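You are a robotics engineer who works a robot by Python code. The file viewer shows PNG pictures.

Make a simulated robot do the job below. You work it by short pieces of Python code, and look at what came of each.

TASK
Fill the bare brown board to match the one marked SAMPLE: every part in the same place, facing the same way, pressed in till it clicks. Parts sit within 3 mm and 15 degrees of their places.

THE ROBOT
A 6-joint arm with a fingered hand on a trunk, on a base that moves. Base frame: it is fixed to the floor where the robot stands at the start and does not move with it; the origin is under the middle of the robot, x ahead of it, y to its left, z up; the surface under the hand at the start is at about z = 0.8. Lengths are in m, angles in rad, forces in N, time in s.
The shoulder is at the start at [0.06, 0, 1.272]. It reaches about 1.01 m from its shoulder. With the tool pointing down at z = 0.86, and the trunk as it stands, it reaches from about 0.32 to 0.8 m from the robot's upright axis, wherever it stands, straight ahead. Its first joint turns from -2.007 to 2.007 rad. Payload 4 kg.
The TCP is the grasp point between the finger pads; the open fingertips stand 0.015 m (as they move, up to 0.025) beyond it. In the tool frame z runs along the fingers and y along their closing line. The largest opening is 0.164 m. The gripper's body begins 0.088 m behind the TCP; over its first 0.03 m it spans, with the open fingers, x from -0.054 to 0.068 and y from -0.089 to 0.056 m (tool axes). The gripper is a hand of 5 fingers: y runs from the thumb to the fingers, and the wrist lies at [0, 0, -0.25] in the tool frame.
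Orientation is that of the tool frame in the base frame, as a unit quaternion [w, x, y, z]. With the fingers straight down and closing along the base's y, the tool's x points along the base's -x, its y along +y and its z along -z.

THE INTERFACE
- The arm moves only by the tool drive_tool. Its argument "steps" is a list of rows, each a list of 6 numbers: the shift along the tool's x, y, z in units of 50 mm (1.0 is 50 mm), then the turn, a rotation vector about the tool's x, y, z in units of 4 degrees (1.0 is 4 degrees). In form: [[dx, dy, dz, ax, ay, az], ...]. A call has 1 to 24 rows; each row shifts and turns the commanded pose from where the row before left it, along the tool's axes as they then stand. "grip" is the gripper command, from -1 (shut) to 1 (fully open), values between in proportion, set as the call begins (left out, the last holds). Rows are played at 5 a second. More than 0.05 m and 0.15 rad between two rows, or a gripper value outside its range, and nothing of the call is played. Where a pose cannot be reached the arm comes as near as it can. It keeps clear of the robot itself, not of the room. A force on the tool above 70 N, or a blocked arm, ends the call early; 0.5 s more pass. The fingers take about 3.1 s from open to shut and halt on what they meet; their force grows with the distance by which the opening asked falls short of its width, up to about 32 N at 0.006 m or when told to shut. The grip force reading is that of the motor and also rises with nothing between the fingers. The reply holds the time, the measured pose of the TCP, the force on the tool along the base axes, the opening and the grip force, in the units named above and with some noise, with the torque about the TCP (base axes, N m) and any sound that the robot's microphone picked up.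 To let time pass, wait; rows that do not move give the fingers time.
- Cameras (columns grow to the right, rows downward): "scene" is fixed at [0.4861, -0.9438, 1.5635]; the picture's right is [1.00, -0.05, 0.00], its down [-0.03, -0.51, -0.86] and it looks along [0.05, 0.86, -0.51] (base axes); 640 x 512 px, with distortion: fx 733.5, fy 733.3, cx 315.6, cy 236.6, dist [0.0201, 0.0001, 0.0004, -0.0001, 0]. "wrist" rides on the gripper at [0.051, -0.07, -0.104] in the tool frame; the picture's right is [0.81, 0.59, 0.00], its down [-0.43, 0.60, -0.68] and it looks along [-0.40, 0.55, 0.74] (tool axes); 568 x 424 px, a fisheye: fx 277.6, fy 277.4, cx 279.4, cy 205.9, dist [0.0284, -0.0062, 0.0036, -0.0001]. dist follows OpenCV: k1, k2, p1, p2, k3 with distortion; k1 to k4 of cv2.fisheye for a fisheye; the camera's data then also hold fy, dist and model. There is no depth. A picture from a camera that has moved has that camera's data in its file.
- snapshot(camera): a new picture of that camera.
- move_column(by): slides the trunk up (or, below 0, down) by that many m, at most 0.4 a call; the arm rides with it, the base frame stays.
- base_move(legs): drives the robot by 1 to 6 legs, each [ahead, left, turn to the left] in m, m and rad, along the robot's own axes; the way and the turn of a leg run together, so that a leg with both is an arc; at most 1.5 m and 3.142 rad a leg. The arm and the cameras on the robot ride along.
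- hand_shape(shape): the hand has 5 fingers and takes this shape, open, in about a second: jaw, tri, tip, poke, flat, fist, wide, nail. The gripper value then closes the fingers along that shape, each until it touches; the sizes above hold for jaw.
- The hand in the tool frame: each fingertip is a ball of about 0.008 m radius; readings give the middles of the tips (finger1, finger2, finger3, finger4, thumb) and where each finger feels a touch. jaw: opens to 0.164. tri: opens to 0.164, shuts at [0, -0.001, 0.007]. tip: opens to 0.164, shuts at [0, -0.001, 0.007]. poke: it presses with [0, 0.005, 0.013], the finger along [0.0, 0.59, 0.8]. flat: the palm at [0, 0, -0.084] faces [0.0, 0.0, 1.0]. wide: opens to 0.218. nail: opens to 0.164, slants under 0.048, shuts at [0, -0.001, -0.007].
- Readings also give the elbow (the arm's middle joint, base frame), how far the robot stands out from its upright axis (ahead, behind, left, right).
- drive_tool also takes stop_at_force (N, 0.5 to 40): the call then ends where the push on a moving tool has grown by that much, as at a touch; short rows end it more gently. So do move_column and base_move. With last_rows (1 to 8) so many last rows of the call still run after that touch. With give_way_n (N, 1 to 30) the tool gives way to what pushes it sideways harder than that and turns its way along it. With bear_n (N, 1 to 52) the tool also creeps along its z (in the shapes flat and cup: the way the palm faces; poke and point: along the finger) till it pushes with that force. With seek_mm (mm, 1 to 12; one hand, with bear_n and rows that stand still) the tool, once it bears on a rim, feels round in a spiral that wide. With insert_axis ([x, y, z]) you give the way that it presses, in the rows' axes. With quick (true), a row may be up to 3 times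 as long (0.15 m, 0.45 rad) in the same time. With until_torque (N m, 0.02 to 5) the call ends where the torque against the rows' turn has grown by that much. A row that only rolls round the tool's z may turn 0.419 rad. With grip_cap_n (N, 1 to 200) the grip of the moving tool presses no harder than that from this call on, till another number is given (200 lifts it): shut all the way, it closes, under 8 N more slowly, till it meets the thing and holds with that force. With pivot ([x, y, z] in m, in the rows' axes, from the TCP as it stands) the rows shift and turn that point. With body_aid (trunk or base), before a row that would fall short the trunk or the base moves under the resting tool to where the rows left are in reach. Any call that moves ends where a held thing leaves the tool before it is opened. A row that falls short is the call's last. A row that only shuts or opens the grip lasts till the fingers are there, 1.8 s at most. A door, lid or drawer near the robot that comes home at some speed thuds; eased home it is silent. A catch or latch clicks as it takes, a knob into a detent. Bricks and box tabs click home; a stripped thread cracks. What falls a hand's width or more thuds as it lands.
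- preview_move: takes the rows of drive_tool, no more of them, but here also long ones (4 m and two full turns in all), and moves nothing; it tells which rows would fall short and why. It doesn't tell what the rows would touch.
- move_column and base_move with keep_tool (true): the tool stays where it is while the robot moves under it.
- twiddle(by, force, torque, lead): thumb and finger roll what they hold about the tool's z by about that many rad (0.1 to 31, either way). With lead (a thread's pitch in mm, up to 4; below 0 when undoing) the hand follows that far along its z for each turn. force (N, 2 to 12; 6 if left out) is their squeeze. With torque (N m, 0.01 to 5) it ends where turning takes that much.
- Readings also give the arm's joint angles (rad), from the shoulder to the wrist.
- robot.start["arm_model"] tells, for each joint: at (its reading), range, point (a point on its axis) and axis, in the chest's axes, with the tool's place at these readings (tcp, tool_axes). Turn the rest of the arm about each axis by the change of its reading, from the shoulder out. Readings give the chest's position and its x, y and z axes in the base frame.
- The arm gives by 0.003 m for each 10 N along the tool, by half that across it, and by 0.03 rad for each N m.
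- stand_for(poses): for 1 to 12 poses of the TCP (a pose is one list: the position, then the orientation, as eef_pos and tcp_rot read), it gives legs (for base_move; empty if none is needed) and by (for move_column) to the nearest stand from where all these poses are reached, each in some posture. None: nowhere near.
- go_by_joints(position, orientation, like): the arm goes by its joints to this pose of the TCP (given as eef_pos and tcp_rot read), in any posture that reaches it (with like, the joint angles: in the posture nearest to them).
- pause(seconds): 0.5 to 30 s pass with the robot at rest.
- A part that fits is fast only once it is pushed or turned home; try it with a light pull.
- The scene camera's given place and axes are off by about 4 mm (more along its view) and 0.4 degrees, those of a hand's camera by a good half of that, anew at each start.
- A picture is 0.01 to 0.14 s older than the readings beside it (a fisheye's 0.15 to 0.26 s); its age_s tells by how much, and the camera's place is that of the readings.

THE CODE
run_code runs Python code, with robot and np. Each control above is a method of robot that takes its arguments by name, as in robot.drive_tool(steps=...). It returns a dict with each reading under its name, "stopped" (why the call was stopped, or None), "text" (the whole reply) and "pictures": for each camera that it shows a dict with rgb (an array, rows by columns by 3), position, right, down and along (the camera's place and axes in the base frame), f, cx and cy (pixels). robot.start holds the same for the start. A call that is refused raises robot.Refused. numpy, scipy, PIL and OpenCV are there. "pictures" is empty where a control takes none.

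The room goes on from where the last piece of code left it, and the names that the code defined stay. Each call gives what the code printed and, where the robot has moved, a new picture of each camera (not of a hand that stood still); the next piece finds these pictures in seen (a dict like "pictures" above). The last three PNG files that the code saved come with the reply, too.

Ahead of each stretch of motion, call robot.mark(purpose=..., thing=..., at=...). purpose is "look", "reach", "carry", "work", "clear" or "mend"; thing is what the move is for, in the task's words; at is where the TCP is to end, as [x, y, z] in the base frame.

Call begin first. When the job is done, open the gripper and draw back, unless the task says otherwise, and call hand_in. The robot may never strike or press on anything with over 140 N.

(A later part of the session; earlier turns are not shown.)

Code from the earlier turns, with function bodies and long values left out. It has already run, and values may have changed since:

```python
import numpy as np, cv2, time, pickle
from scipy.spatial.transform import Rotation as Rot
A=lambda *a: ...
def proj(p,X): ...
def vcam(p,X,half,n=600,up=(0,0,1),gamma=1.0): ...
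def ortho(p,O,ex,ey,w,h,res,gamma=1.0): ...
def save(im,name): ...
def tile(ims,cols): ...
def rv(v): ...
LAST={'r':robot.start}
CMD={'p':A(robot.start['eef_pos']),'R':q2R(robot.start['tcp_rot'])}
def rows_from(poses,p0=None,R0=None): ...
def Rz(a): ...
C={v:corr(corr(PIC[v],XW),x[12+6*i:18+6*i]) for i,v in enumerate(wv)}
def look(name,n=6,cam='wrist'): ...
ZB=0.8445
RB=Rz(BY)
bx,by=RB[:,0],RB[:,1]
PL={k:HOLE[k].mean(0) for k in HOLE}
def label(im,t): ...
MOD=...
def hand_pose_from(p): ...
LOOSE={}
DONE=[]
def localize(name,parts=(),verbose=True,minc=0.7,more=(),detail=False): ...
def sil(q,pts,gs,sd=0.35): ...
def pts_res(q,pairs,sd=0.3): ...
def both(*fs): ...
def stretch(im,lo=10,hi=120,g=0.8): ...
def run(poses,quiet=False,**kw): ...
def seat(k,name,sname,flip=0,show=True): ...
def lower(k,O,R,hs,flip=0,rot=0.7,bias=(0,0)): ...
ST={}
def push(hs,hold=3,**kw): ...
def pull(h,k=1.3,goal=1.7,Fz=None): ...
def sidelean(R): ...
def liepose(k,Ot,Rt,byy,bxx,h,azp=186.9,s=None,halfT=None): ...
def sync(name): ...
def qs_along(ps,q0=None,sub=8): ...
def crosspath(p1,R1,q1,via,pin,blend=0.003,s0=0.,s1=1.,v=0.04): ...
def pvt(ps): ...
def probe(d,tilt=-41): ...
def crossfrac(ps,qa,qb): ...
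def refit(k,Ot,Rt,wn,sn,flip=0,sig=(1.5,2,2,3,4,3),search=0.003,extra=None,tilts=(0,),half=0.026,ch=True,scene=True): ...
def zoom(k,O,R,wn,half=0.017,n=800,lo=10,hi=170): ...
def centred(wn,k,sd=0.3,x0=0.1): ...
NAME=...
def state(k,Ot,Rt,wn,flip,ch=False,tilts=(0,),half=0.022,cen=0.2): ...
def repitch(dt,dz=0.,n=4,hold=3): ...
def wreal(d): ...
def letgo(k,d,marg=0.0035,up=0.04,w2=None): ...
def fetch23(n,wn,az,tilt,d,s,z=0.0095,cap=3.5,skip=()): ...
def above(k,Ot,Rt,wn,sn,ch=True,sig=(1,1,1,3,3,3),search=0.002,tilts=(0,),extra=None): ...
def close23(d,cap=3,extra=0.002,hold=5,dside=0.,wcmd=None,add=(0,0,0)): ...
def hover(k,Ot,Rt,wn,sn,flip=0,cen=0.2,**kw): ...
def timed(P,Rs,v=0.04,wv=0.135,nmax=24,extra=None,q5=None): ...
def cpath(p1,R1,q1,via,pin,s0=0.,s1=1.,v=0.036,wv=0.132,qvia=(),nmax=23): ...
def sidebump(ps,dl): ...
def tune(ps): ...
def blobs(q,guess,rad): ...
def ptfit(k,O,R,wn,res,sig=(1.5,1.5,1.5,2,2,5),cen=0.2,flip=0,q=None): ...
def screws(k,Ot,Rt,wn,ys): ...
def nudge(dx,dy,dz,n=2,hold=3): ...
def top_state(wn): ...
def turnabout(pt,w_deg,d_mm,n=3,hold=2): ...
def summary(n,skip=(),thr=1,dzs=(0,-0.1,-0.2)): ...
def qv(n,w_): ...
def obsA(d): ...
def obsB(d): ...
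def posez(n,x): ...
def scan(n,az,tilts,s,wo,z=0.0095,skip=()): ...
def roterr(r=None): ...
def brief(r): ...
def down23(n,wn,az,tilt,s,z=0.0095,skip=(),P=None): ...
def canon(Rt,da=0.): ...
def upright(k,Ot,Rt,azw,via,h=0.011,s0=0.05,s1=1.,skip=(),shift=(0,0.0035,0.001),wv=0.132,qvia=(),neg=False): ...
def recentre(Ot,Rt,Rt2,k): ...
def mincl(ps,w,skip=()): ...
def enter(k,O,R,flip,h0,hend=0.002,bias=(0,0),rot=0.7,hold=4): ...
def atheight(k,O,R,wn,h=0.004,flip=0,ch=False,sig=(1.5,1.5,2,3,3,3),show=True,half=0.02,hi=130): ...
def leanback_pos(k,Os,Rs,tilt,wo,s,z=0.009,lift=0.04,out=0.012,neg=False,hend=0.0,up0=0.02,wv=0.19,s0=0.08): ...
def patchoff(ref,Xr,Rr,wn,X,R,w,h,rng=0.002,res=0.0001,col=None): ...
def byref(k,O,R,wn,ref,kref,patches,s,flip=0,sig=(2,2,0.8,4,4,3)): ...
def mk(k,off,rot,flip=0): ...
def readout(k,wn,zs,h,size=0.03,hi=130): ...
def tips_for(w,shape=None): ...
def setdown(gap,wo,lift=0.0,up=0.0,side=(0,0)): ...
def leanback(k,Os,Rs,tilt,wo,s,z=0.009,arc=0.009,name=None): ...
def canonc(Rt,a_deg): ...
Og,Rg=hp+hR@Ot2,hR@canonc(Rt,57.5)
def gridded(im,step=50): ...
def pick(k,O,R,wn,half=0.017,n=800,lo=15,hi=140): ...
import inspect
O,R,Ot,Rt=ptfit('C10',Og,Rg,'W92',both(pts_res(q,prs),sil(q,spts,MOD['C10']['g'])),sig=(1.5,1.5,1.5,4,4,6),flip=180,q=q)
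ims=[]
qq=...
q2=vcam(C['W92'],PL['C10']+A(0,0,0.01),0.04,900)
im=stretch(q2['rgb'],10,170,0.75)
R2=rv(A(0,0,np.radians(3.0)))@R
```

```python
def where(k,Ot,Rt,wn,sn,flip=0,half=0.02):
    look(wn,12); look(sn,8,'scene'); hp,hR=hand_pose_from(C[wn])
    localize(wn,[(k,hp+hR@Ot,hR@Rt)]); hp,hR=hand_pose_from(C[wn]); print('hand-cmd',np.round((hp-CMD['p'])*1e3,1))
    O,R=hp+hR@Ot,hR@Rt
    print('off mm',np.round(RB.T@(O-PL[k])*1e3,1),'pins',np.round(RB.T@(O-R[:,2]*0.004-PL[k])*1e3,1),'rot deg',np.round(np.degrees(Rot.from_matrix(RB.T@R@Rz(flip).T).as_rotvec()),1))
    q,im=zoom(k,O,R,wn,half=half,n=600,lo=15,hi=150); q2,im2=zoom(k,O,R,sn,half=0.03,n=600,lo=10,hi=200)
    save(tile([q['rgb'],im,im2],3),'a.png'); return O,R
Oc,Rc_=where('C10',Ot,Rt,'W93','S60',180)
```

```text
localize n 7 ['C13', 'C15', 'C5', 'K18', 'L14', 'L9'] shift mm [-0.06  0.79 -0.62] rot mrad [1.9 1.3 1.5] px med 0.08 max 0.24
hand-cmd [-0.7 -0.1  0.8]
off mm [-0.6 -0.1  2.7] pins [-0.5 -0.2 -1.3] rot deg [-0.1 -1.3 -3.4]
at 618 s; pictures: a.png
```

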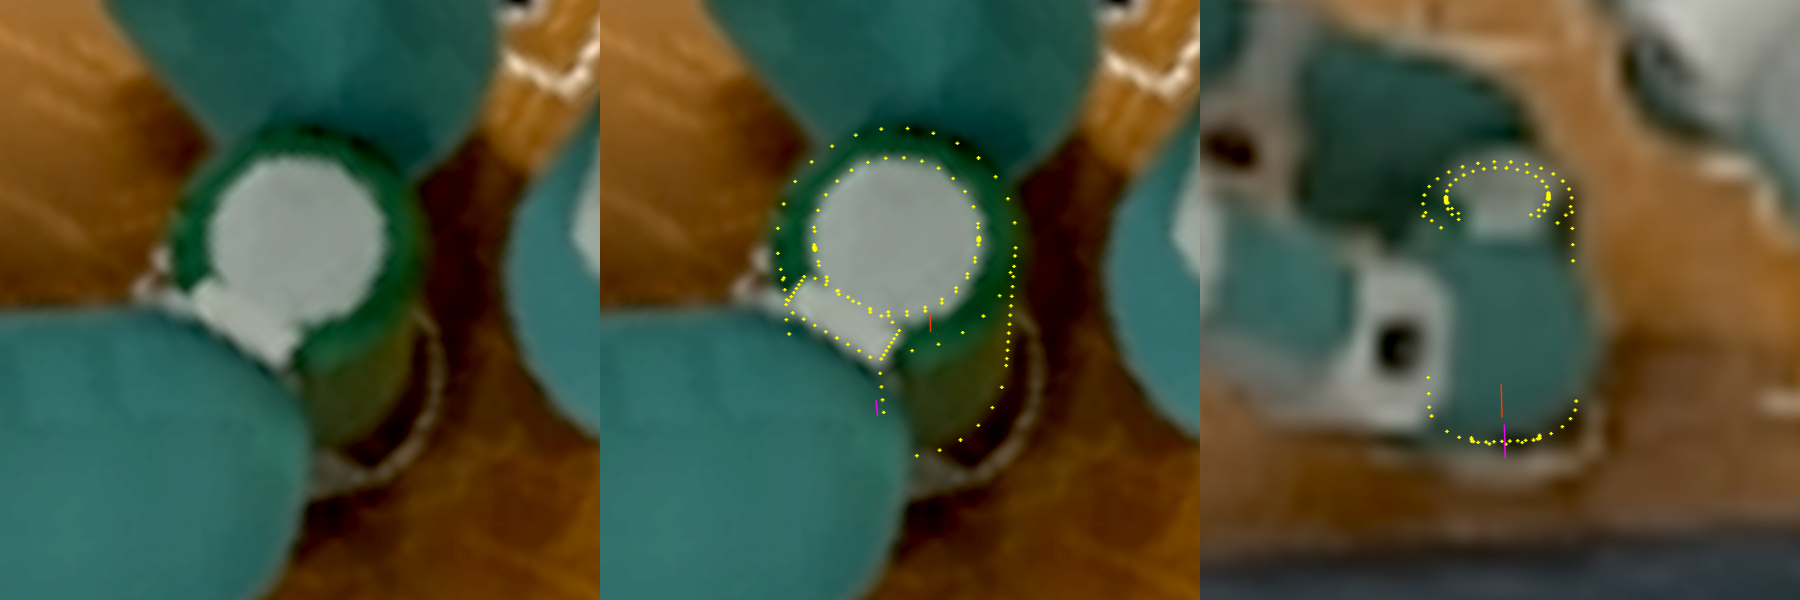

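```python
ST['zero']=(ST['zero'][0]+bx*0.0004,ST['zero'][1])
r=push([1.0,0.0],hold=3)
if not r.get('heard') and r['mean force'][2]<1.5: r=push([-1.0,-2.0],hold=3)
```

```text
t 621.4 p [0.4696 0.1728 0.8781] err [-2.5 -1.7  1.1] rot [-0.2 -0.5 -0.6] F [-0.15, -0.14, 2.94] w 0.0257 gf 6.7   {2: [9.1, 14.3, 5.1], 3: [-7.8, 12.3, 5.4]}
at 622 s; pictures: scene, wrist
```

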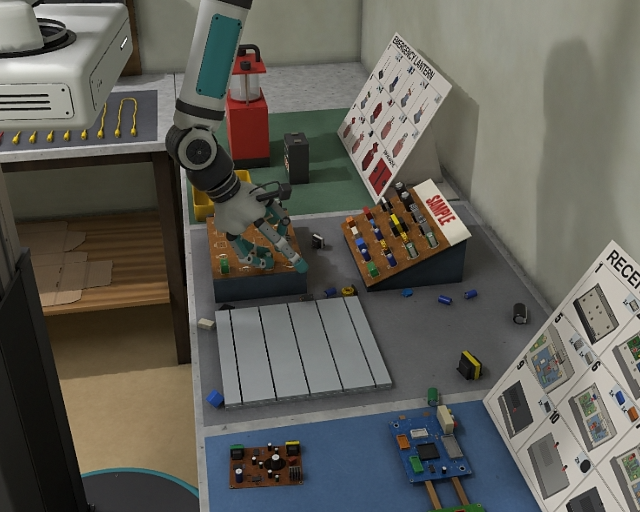

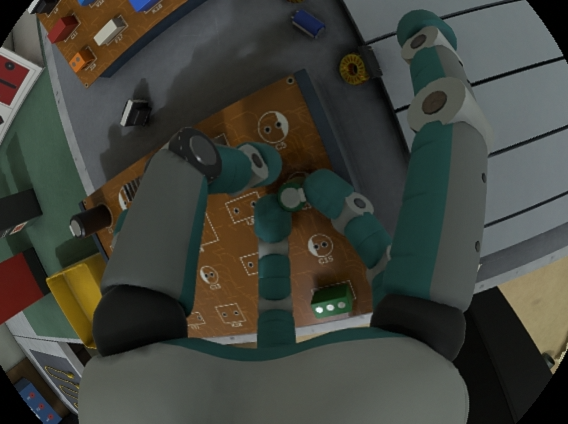

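```python
Oc,Rc_=where('C10',Ot,Rt,'W94','S61',180)
print(np.round(A(LAST['r']['fingertips'])[[1,2]]*1e3,1))
ims=[stretch(vcam(C[n],PL['C10']+A(0,0,0.012),0.022,600)['rgb'],10,150,0.75) for n in ('W93','W94')]+[stretch(vcam(C[n],PL['C10']+A(0,0,0.012),0.03,600)['rgb'],10,200,0.75) for n in ('S60','S61')]
save(tile([gridded(i) for i in ims],2),'b.png')
```

```text
localize n 7 ['C13', 'C15', 'C5', 'K18', 'L14', 'L9'] shift mm [1.63 0.68 0.63] rot mrad [-0.3  1.9 -1.6] px med 0.07 max 0.27
hand-cmd [-0.6 -0.1  1.6]
off mm [-0.  -0.1  1.6] pins [ 0.1 -0.2 -2.4] rot deg [-0.1 -1.3 -3.3]
[[ 13.3  14.8   4.5]
 [-12.9  12.3   4.4]]
at 631 s; pictures: a.png, b.png
```

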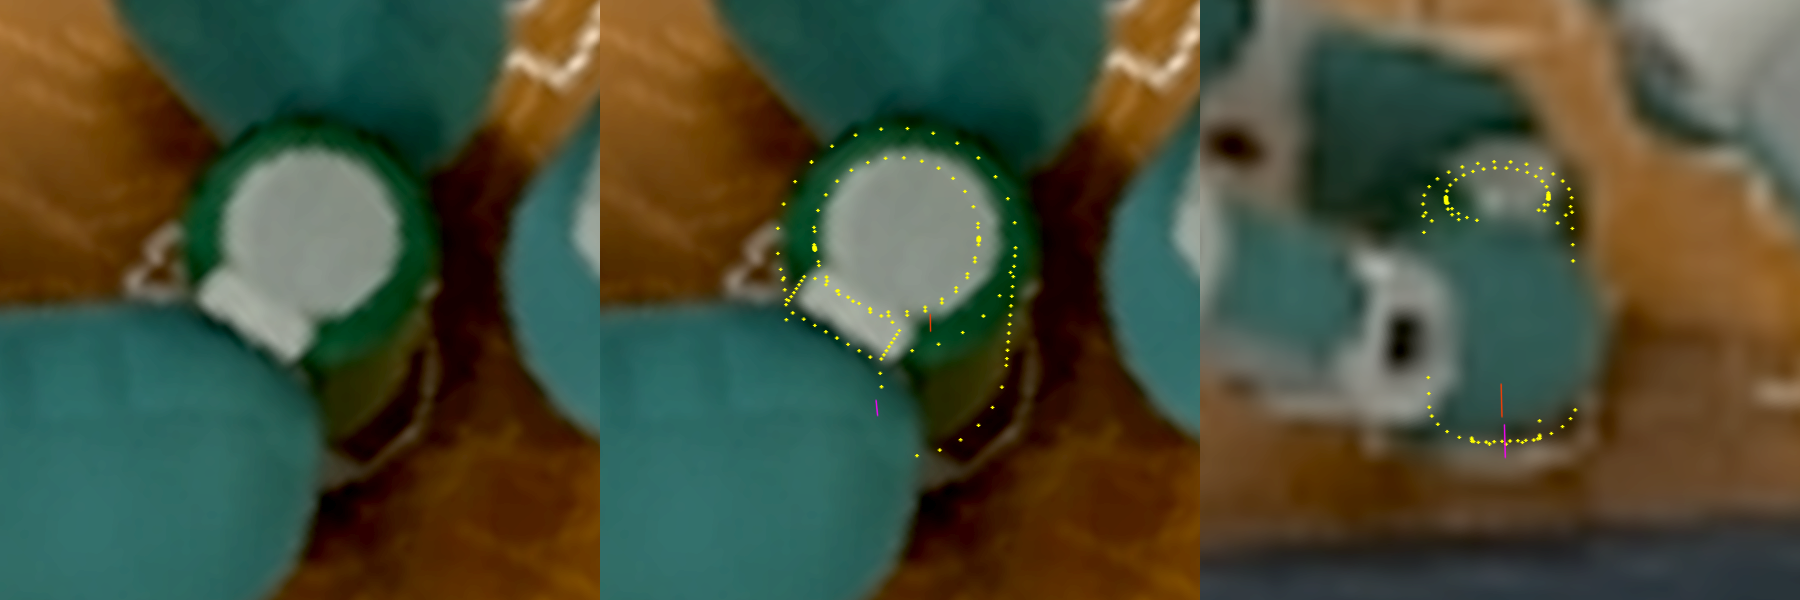

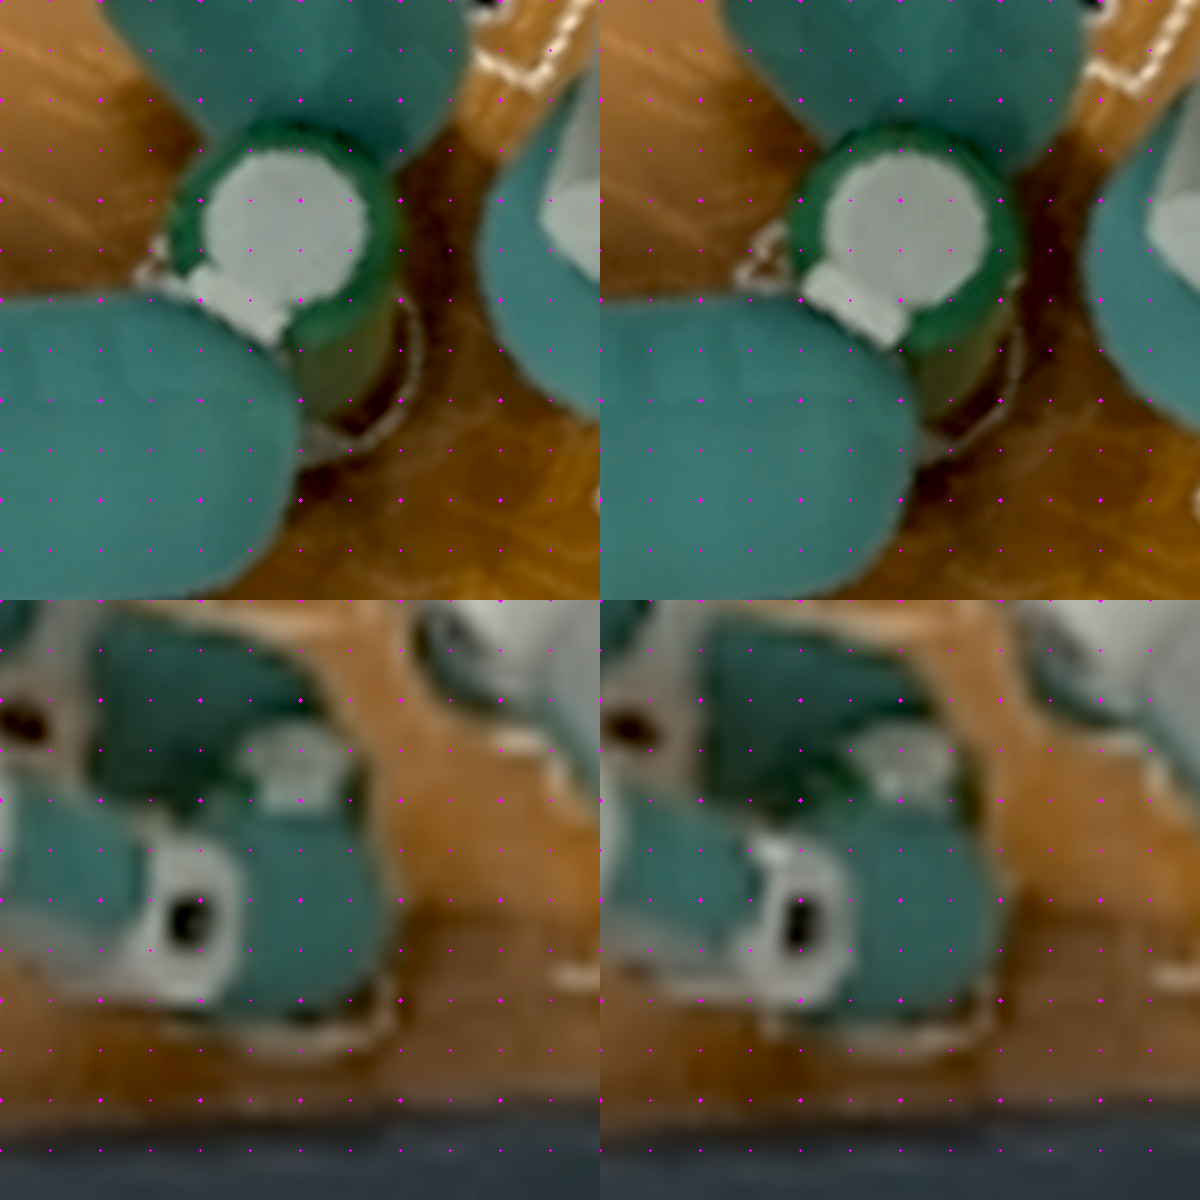

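```python
Og,Rg=mk('C10',(0.4,-0.4,4.0),(0,0,-3.3),180)
q=pick('C10',Og,Rg,'W94',half=0.017,n=900,lo=10,hi=120)
ims=[]
for wn in ('W93','W94'):
  for z,g in ((4.0,(7.4,)),(28.8,(5.1,7.4))):
    im=stretch(ortho(C[wn],PL['C10']+A(0,0,z/1e3),bx,-by,0.03,0.03,0.03/480),10,110 if z<10 else 200); s=0.03/480*1e3
    for rr in g: cv2.circle(im,(240,240),int(rr/s),(255,255,0),1)
    ims.append(label(im,'%s z%.0f'%(wn,z)))
save(tile(ims,4),'b.png')
```

```text
at 631 s; pictures: a.png, b.png
```

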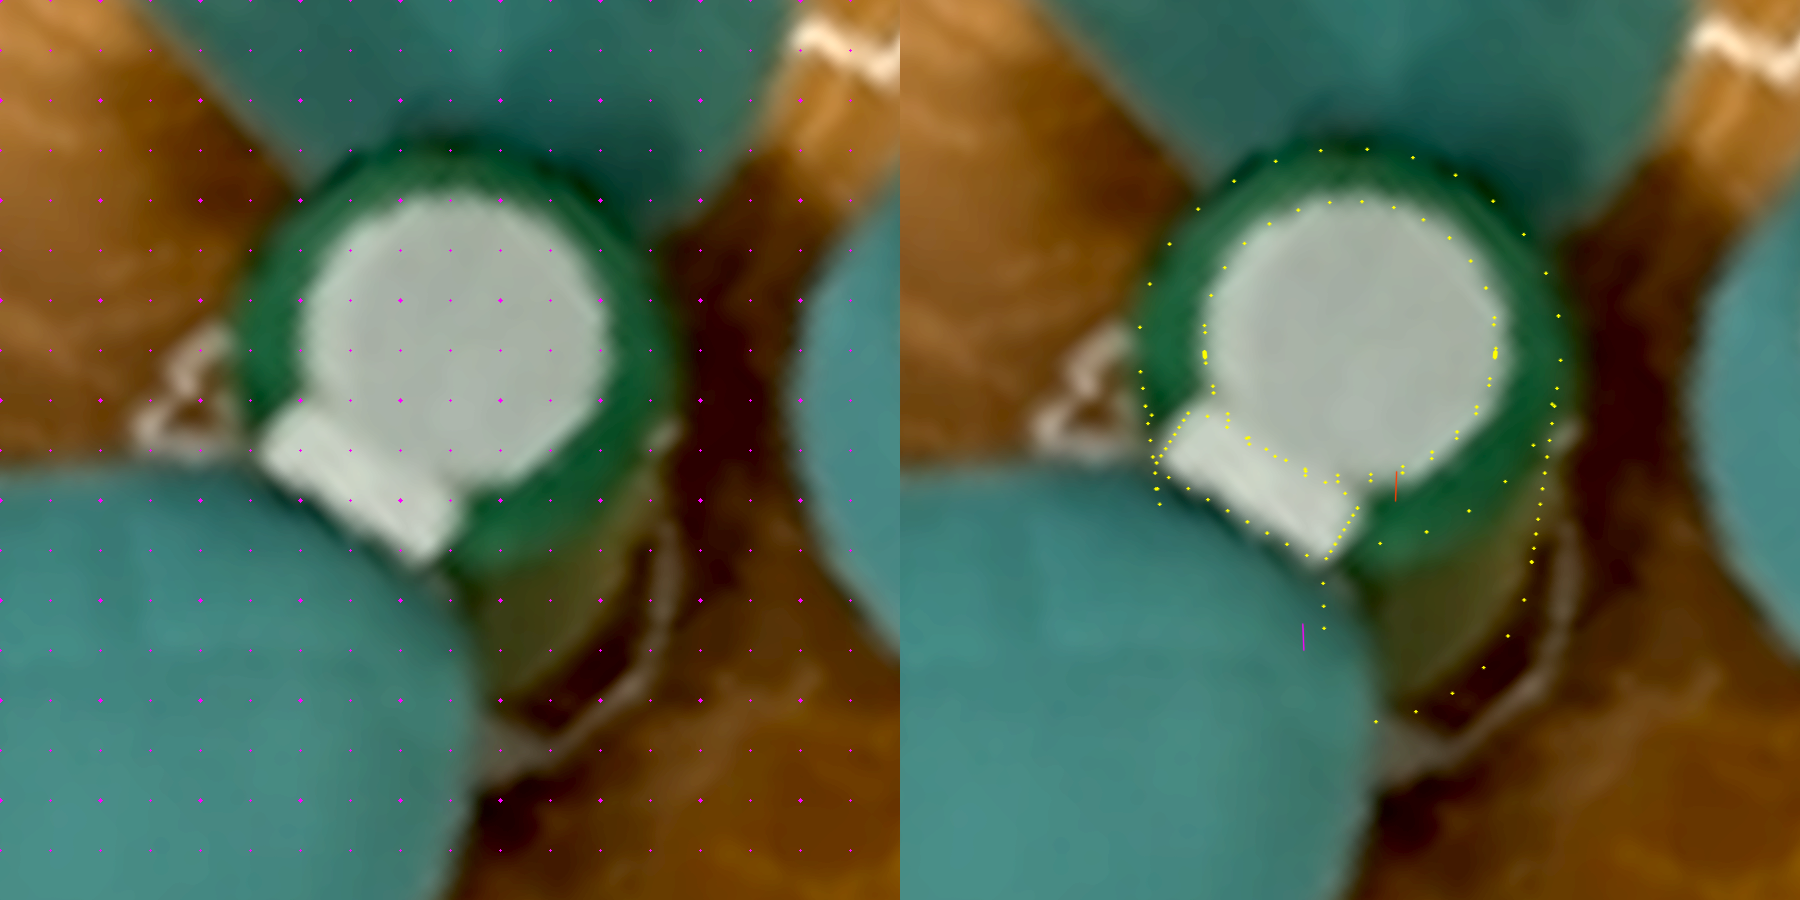

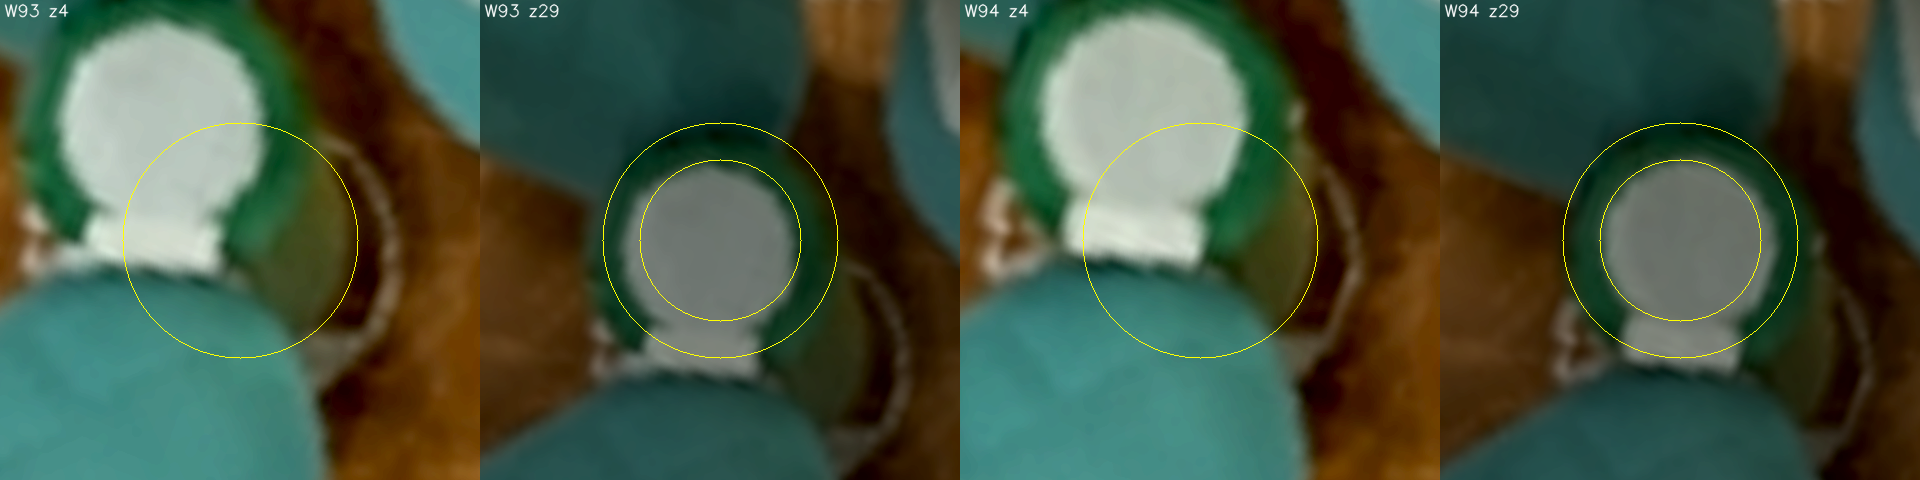

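```python
gs=[('c',7.65,0,24.3)]
spts=[(232,340),(450,135),(682,370),(655,270),(290,210),(632,535),(608,598),(575,645),(540,680),(500,712)]
prs=[((0,0,24.8),(456,340)),((-3.5,7.7,24.8),(420,568)),((3.5,7.7,24.8),(258,455))]
O,R,Ot,Rt=ptfit('C10',Og,Rg,'W94',both(pts_res(q,prs),sil(q,spts,gs),lambda O,R:A([(O[2]-ZB-0.004)/0.0002])),sig=(1.5,1.5,1.5,4,4,6),cen=0,flip=180,q=q)
print('tips in part',np.round((A(LAST['r']['fingertips'])[[1,2]]-Ot)@Rt*1e3,1).tolist())
```

```text
res [ 0.4 -0.4  0.3 -0.2 -0.8  0.4  0.8  0.4  1.  -0.4  0.1  0.6  0.1 -0.6 -0.5  0.6  0.1]
off mm [-0.5 -0.4  4. ] pins [-0.8 -0.4 -1. ] rot deg [-0.5  2.8 -5.9]
tips in part [[-0.6, 12.8, 19.2], [3.9, -13.1, 19.9]]
at 631 s; pictures: a.png
```

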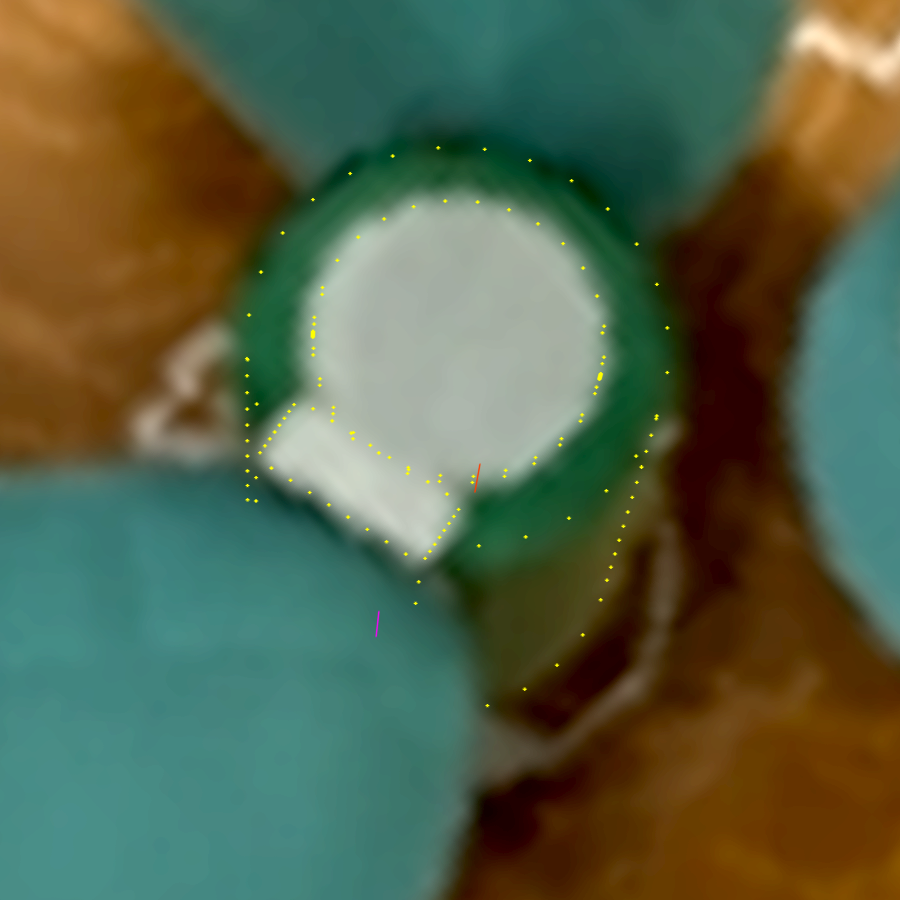

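```python
robot.mark(purpose='mend',thing=NAME['C10'],at=list(CMD['p']+A(0,0,0.003)))
p=CMD['p'].copy(); R_=CMD['R']; d=bx*0.0008
r=run([(p+A(0,0,0.0017),R_),(p+A(0,0,0.003),R_),(p+A(0,0,0.003)+d,R_)]+[(p+A(0,0,0.003)+d,R_)]*2); ST['zero']=(ST['zero'][0]+d,R_)
Oc,Rc_=where('C10',Ot,Rt,'W95','S62',180)
q=pick('C10',Oc,Rc_,'W95',half=0.017,n=900,lo=10,hi=120)
```

```text
t 632.0 p [0.4695 0.173  0.8814] err [-3.4 -1.6  1.4] rot [-0.3 -0.5 -0.5] F [-0.34, 0.2, 0.22] w 0.0252 gf 6.9   {2: [8.8, 14.1, 4.8], 3: [-6.8, 11.7, 5.1]}
localize n 6 ['C13', 'C15', 'C5', 'K18', 'L14', 'L9'] shift mm [ 0.01 -0.13 -0.68] rot mrad [ 0.5 -4.6 -1.5] px med 0.08 max 0.32
hand-cmd [-1.2 -0.3  0.2]
off mm [-0.4 -0.4  5.6] pins [-0.6 -0.4  1.6] rot deg [-0.2  2.8 -5.9]
at 639 s; pictures: scene, wrist, a.png
```

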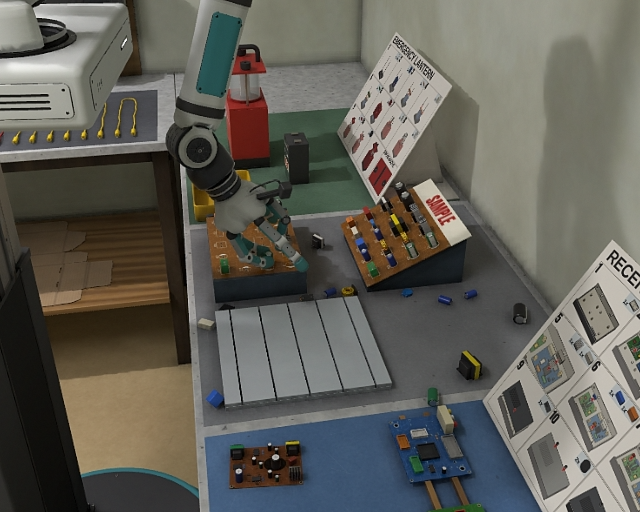

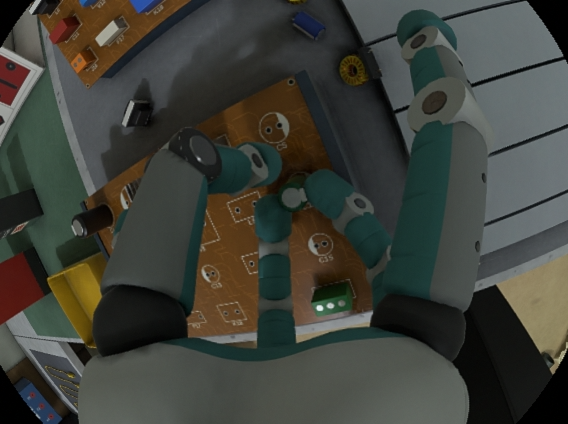

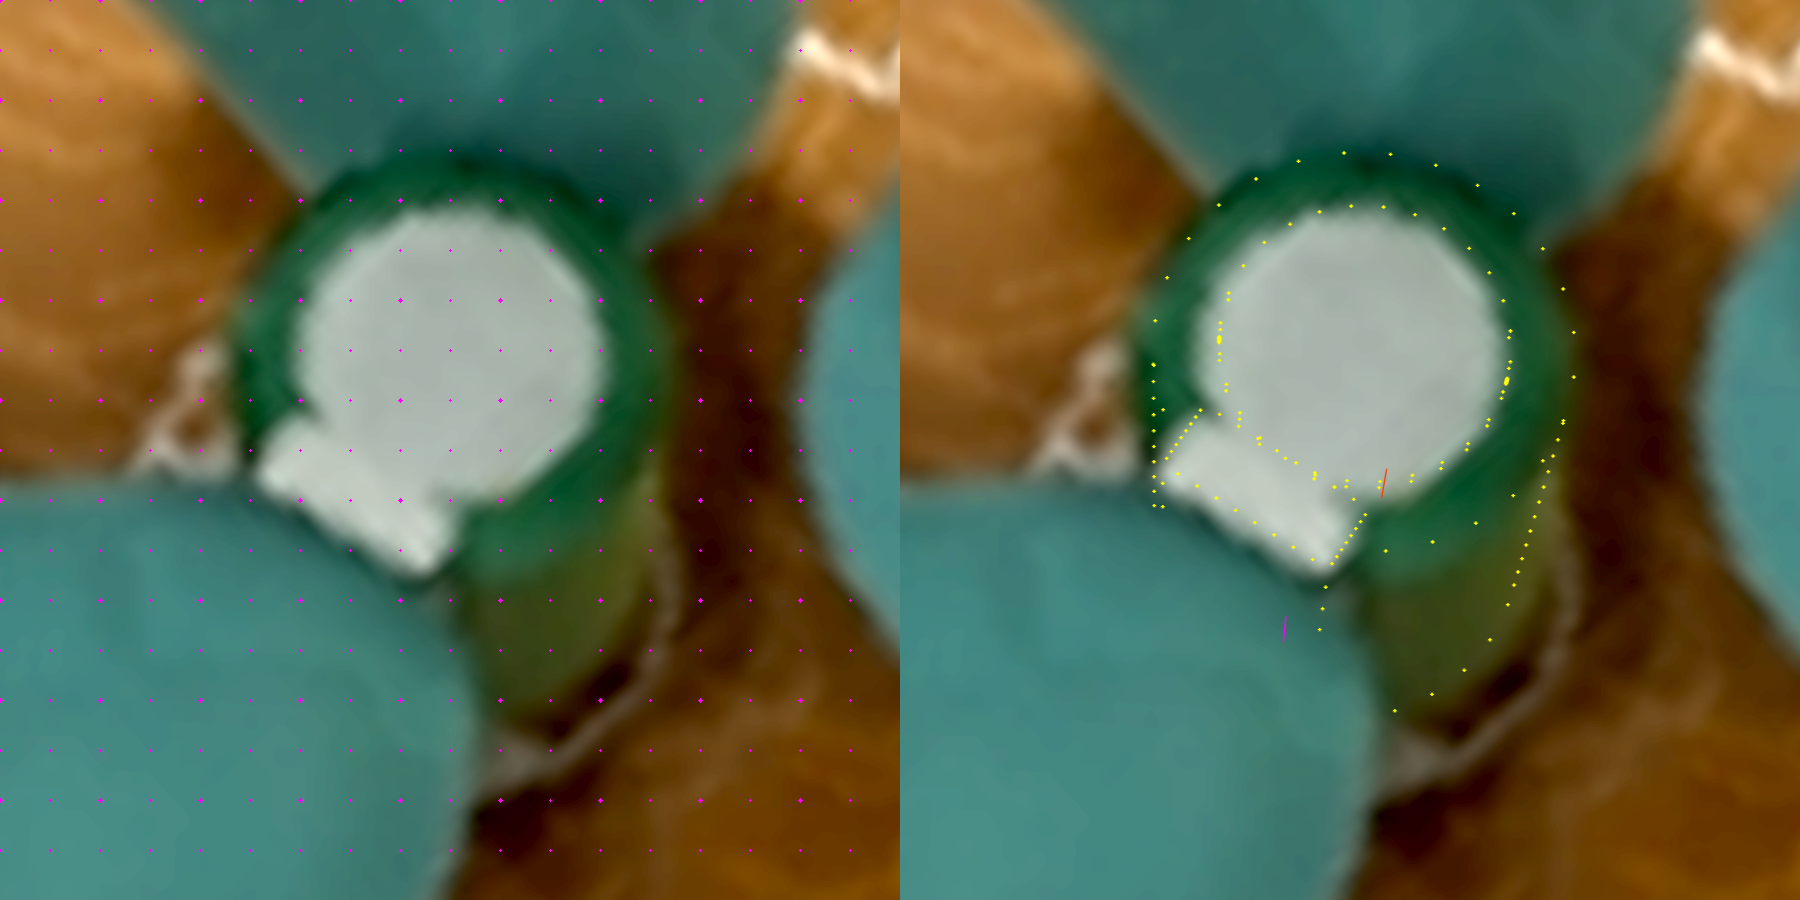

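```python
spts=[(228,350),(450,150),(678,370),(650,275),(290,220),(642,550),(615,628),(580,675),(540,705),(500,722)]
prs=[((0,0,24.8),(453,354)),((-3.5,7.7,24.8),(422,582)),((3.5,7.7,24.8),(254,470))]
Og,Rg=mk('C10',(0,-0.4,4.5),(0,0,-4),180)
O,R,Ot,Rt=ptfit('C10',Og,Rg,'W95',both(pts_res(q,prs),sil(q,spts,gs),lambda O,R:A([(O[2]-ZB-0.0045)/0.0003])),sig=(1.5,1.5,1.5,4,4,6),cen=0,flip=180,q=q)
print('tips in part',np.round((A(LAST['r']['fingertips'])[[1,2]]-Ot)@Rt*1e3,1).tolist(), np.round(LAST['r']['joints'],2) if 'joints' in LAST['r'] else LAST['r'].keys())
```

```text
res [ 0.2 -0.6 -0.2 -0.4 -0.4  0.7  1.2  0.2  1.  -0.3  0.3  0.3 -0.1 -0.1 -0.   0.1  0.1]
off mm [ 0.  -0.   4.5] pins [-0.1  0.1 -0.5] rot deg [ 0.9  1.  -5.4]
tips in part [[-0.7, 12.8, 20.5], [3.5, -13.2, 20.8]] dict_keys(['stopped', 'text', 't', 'eef_pos', 'tcp_rot', 'wrist_force', 'mean force', 'moment', 'width', 'grasp_force', 'shape', 'fingertips', 'touch', 'joint angles', 'elbow', "joints allow a turn about the tool's z of", 'trunk travel left (down, up)', 'robot x, y, heading', 'stands out', 'chest position', 'chest axes', 'pictures'])
at 639 s; pictures: a.png
```

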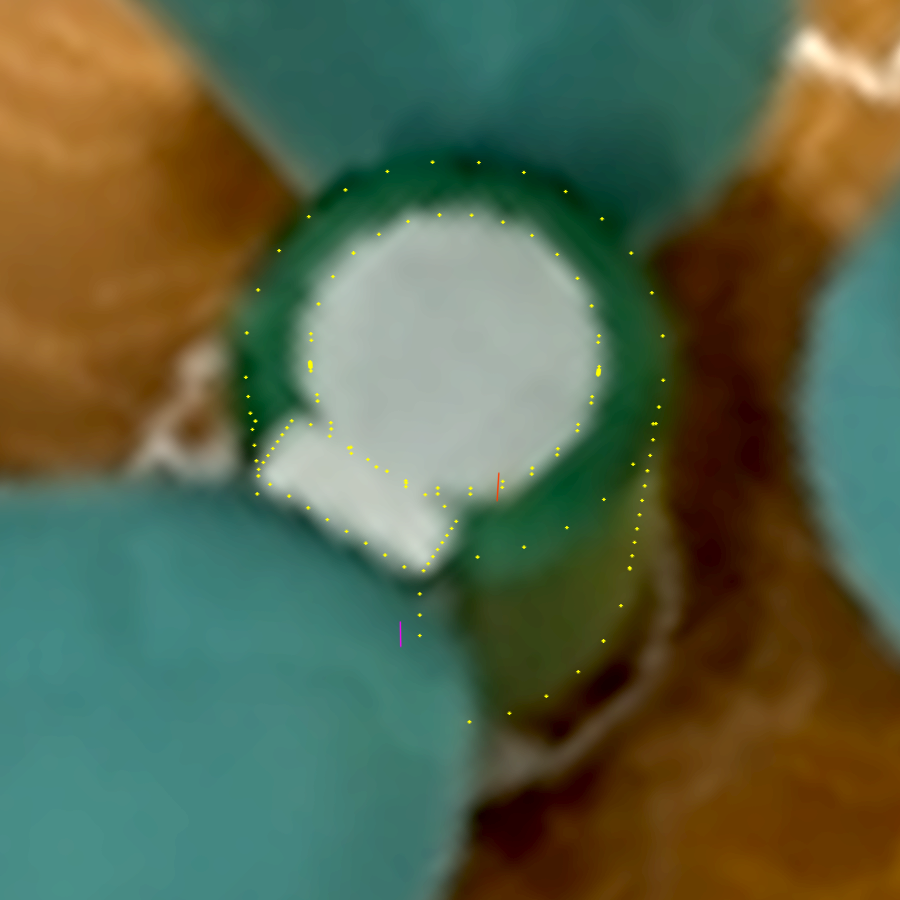

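```python
ST['zero']=(CMD['p']-A(0,0,0.0045),CMD['R'])
robot.mark(purpose='work',thing=NAME['C10'],at=list(ST['zero'][0]))
r=push([3.2,1.8],hold=3)
if r['mean force'][2]<0.9:
    r=push([0.6,-0.6,-1.6,-2.4],hold=3)
```

```text
t 640.4 p [0.4696 0.1725 0.8793] err [-3.3 -2.1  2. ] rot [-0.3 -0.5 -0.5] F [-0.11, 0.07, 0.09] w 0.0252 gf 6.5   {2: [9.3, 13.6, 5.1], 3: [-7.6, 12.0, 4.3]}
t 642.1 p [0.4704 0.1726 0.8755] err [-2.5 -2.   2.4] rot [-0.2 -0.4 -0.5] F [-1.03, 0.4, 1.71] w 0.0256 gf 6.2  HEARD snap {2: [8.0, 13.7, 5.8], 3: [-6.9, 12.4, 4.6]}
at 642 s; pictures: scene, wrist
```

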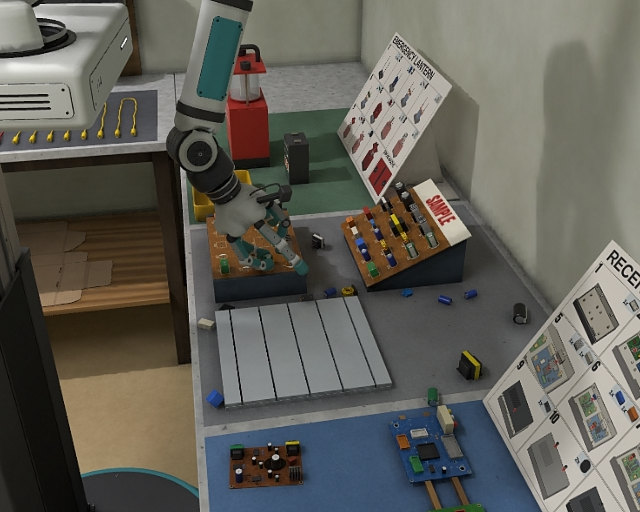

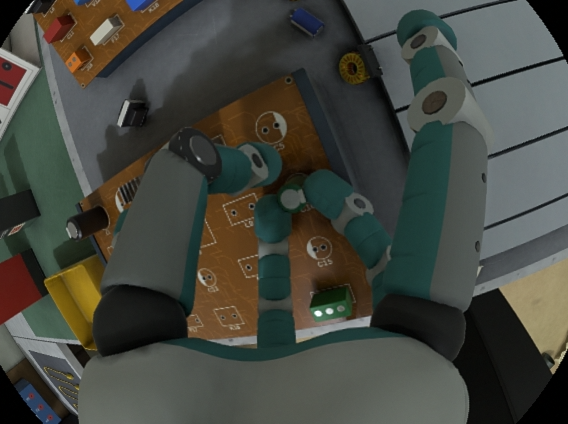

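```python
ok=pull(-2.4,1.3,Fz=1.7)
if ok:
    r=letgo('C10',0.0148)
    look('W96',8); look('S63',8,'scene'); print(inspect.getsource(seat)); 
print(DONE, list(LOOSE))
```

```text
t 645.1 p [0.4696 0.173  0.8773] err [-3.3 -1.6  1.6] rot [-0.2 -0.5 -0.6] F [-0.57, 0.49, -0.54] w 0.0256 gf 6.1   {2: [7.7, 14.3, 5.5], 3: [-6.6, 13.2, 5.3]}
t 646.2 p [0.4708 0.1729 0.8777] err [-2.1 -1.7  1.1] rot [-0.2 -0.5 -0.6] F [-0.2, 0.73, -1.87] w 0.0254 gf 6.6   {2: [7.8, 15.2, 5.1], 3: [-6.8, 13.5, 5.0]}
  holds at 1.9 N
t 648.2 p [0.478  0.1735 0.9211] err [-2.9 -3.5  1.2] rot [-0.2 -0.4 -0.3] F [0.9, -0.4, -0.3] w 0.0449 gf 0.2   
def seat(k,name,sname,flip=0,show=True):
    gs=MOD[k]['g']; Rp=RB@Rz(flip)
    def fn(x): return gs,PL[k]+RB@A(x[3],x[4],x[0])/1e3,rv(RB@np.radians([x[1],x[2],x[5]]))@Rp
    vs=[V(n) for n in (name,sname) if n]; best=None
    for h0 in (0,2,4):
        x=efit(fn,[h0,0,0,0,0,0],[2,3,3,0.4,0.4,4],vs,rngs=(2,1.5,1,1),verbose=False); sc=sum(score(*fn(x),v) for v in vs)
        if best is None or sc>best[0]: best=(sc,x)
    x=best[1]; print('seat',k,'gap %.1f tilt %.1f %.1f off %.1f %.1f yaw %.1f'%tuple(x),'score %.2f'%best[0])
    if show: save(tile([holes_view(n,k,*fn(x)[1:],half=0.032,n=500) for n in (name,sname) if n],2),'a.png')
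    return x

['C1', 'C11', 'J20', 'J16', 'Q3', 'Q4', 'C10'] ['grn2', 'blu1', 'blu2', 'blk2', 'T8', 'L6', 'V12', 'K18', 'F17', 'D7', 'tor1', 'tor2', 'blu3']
at 648 s; pictures: scene, wrist
```

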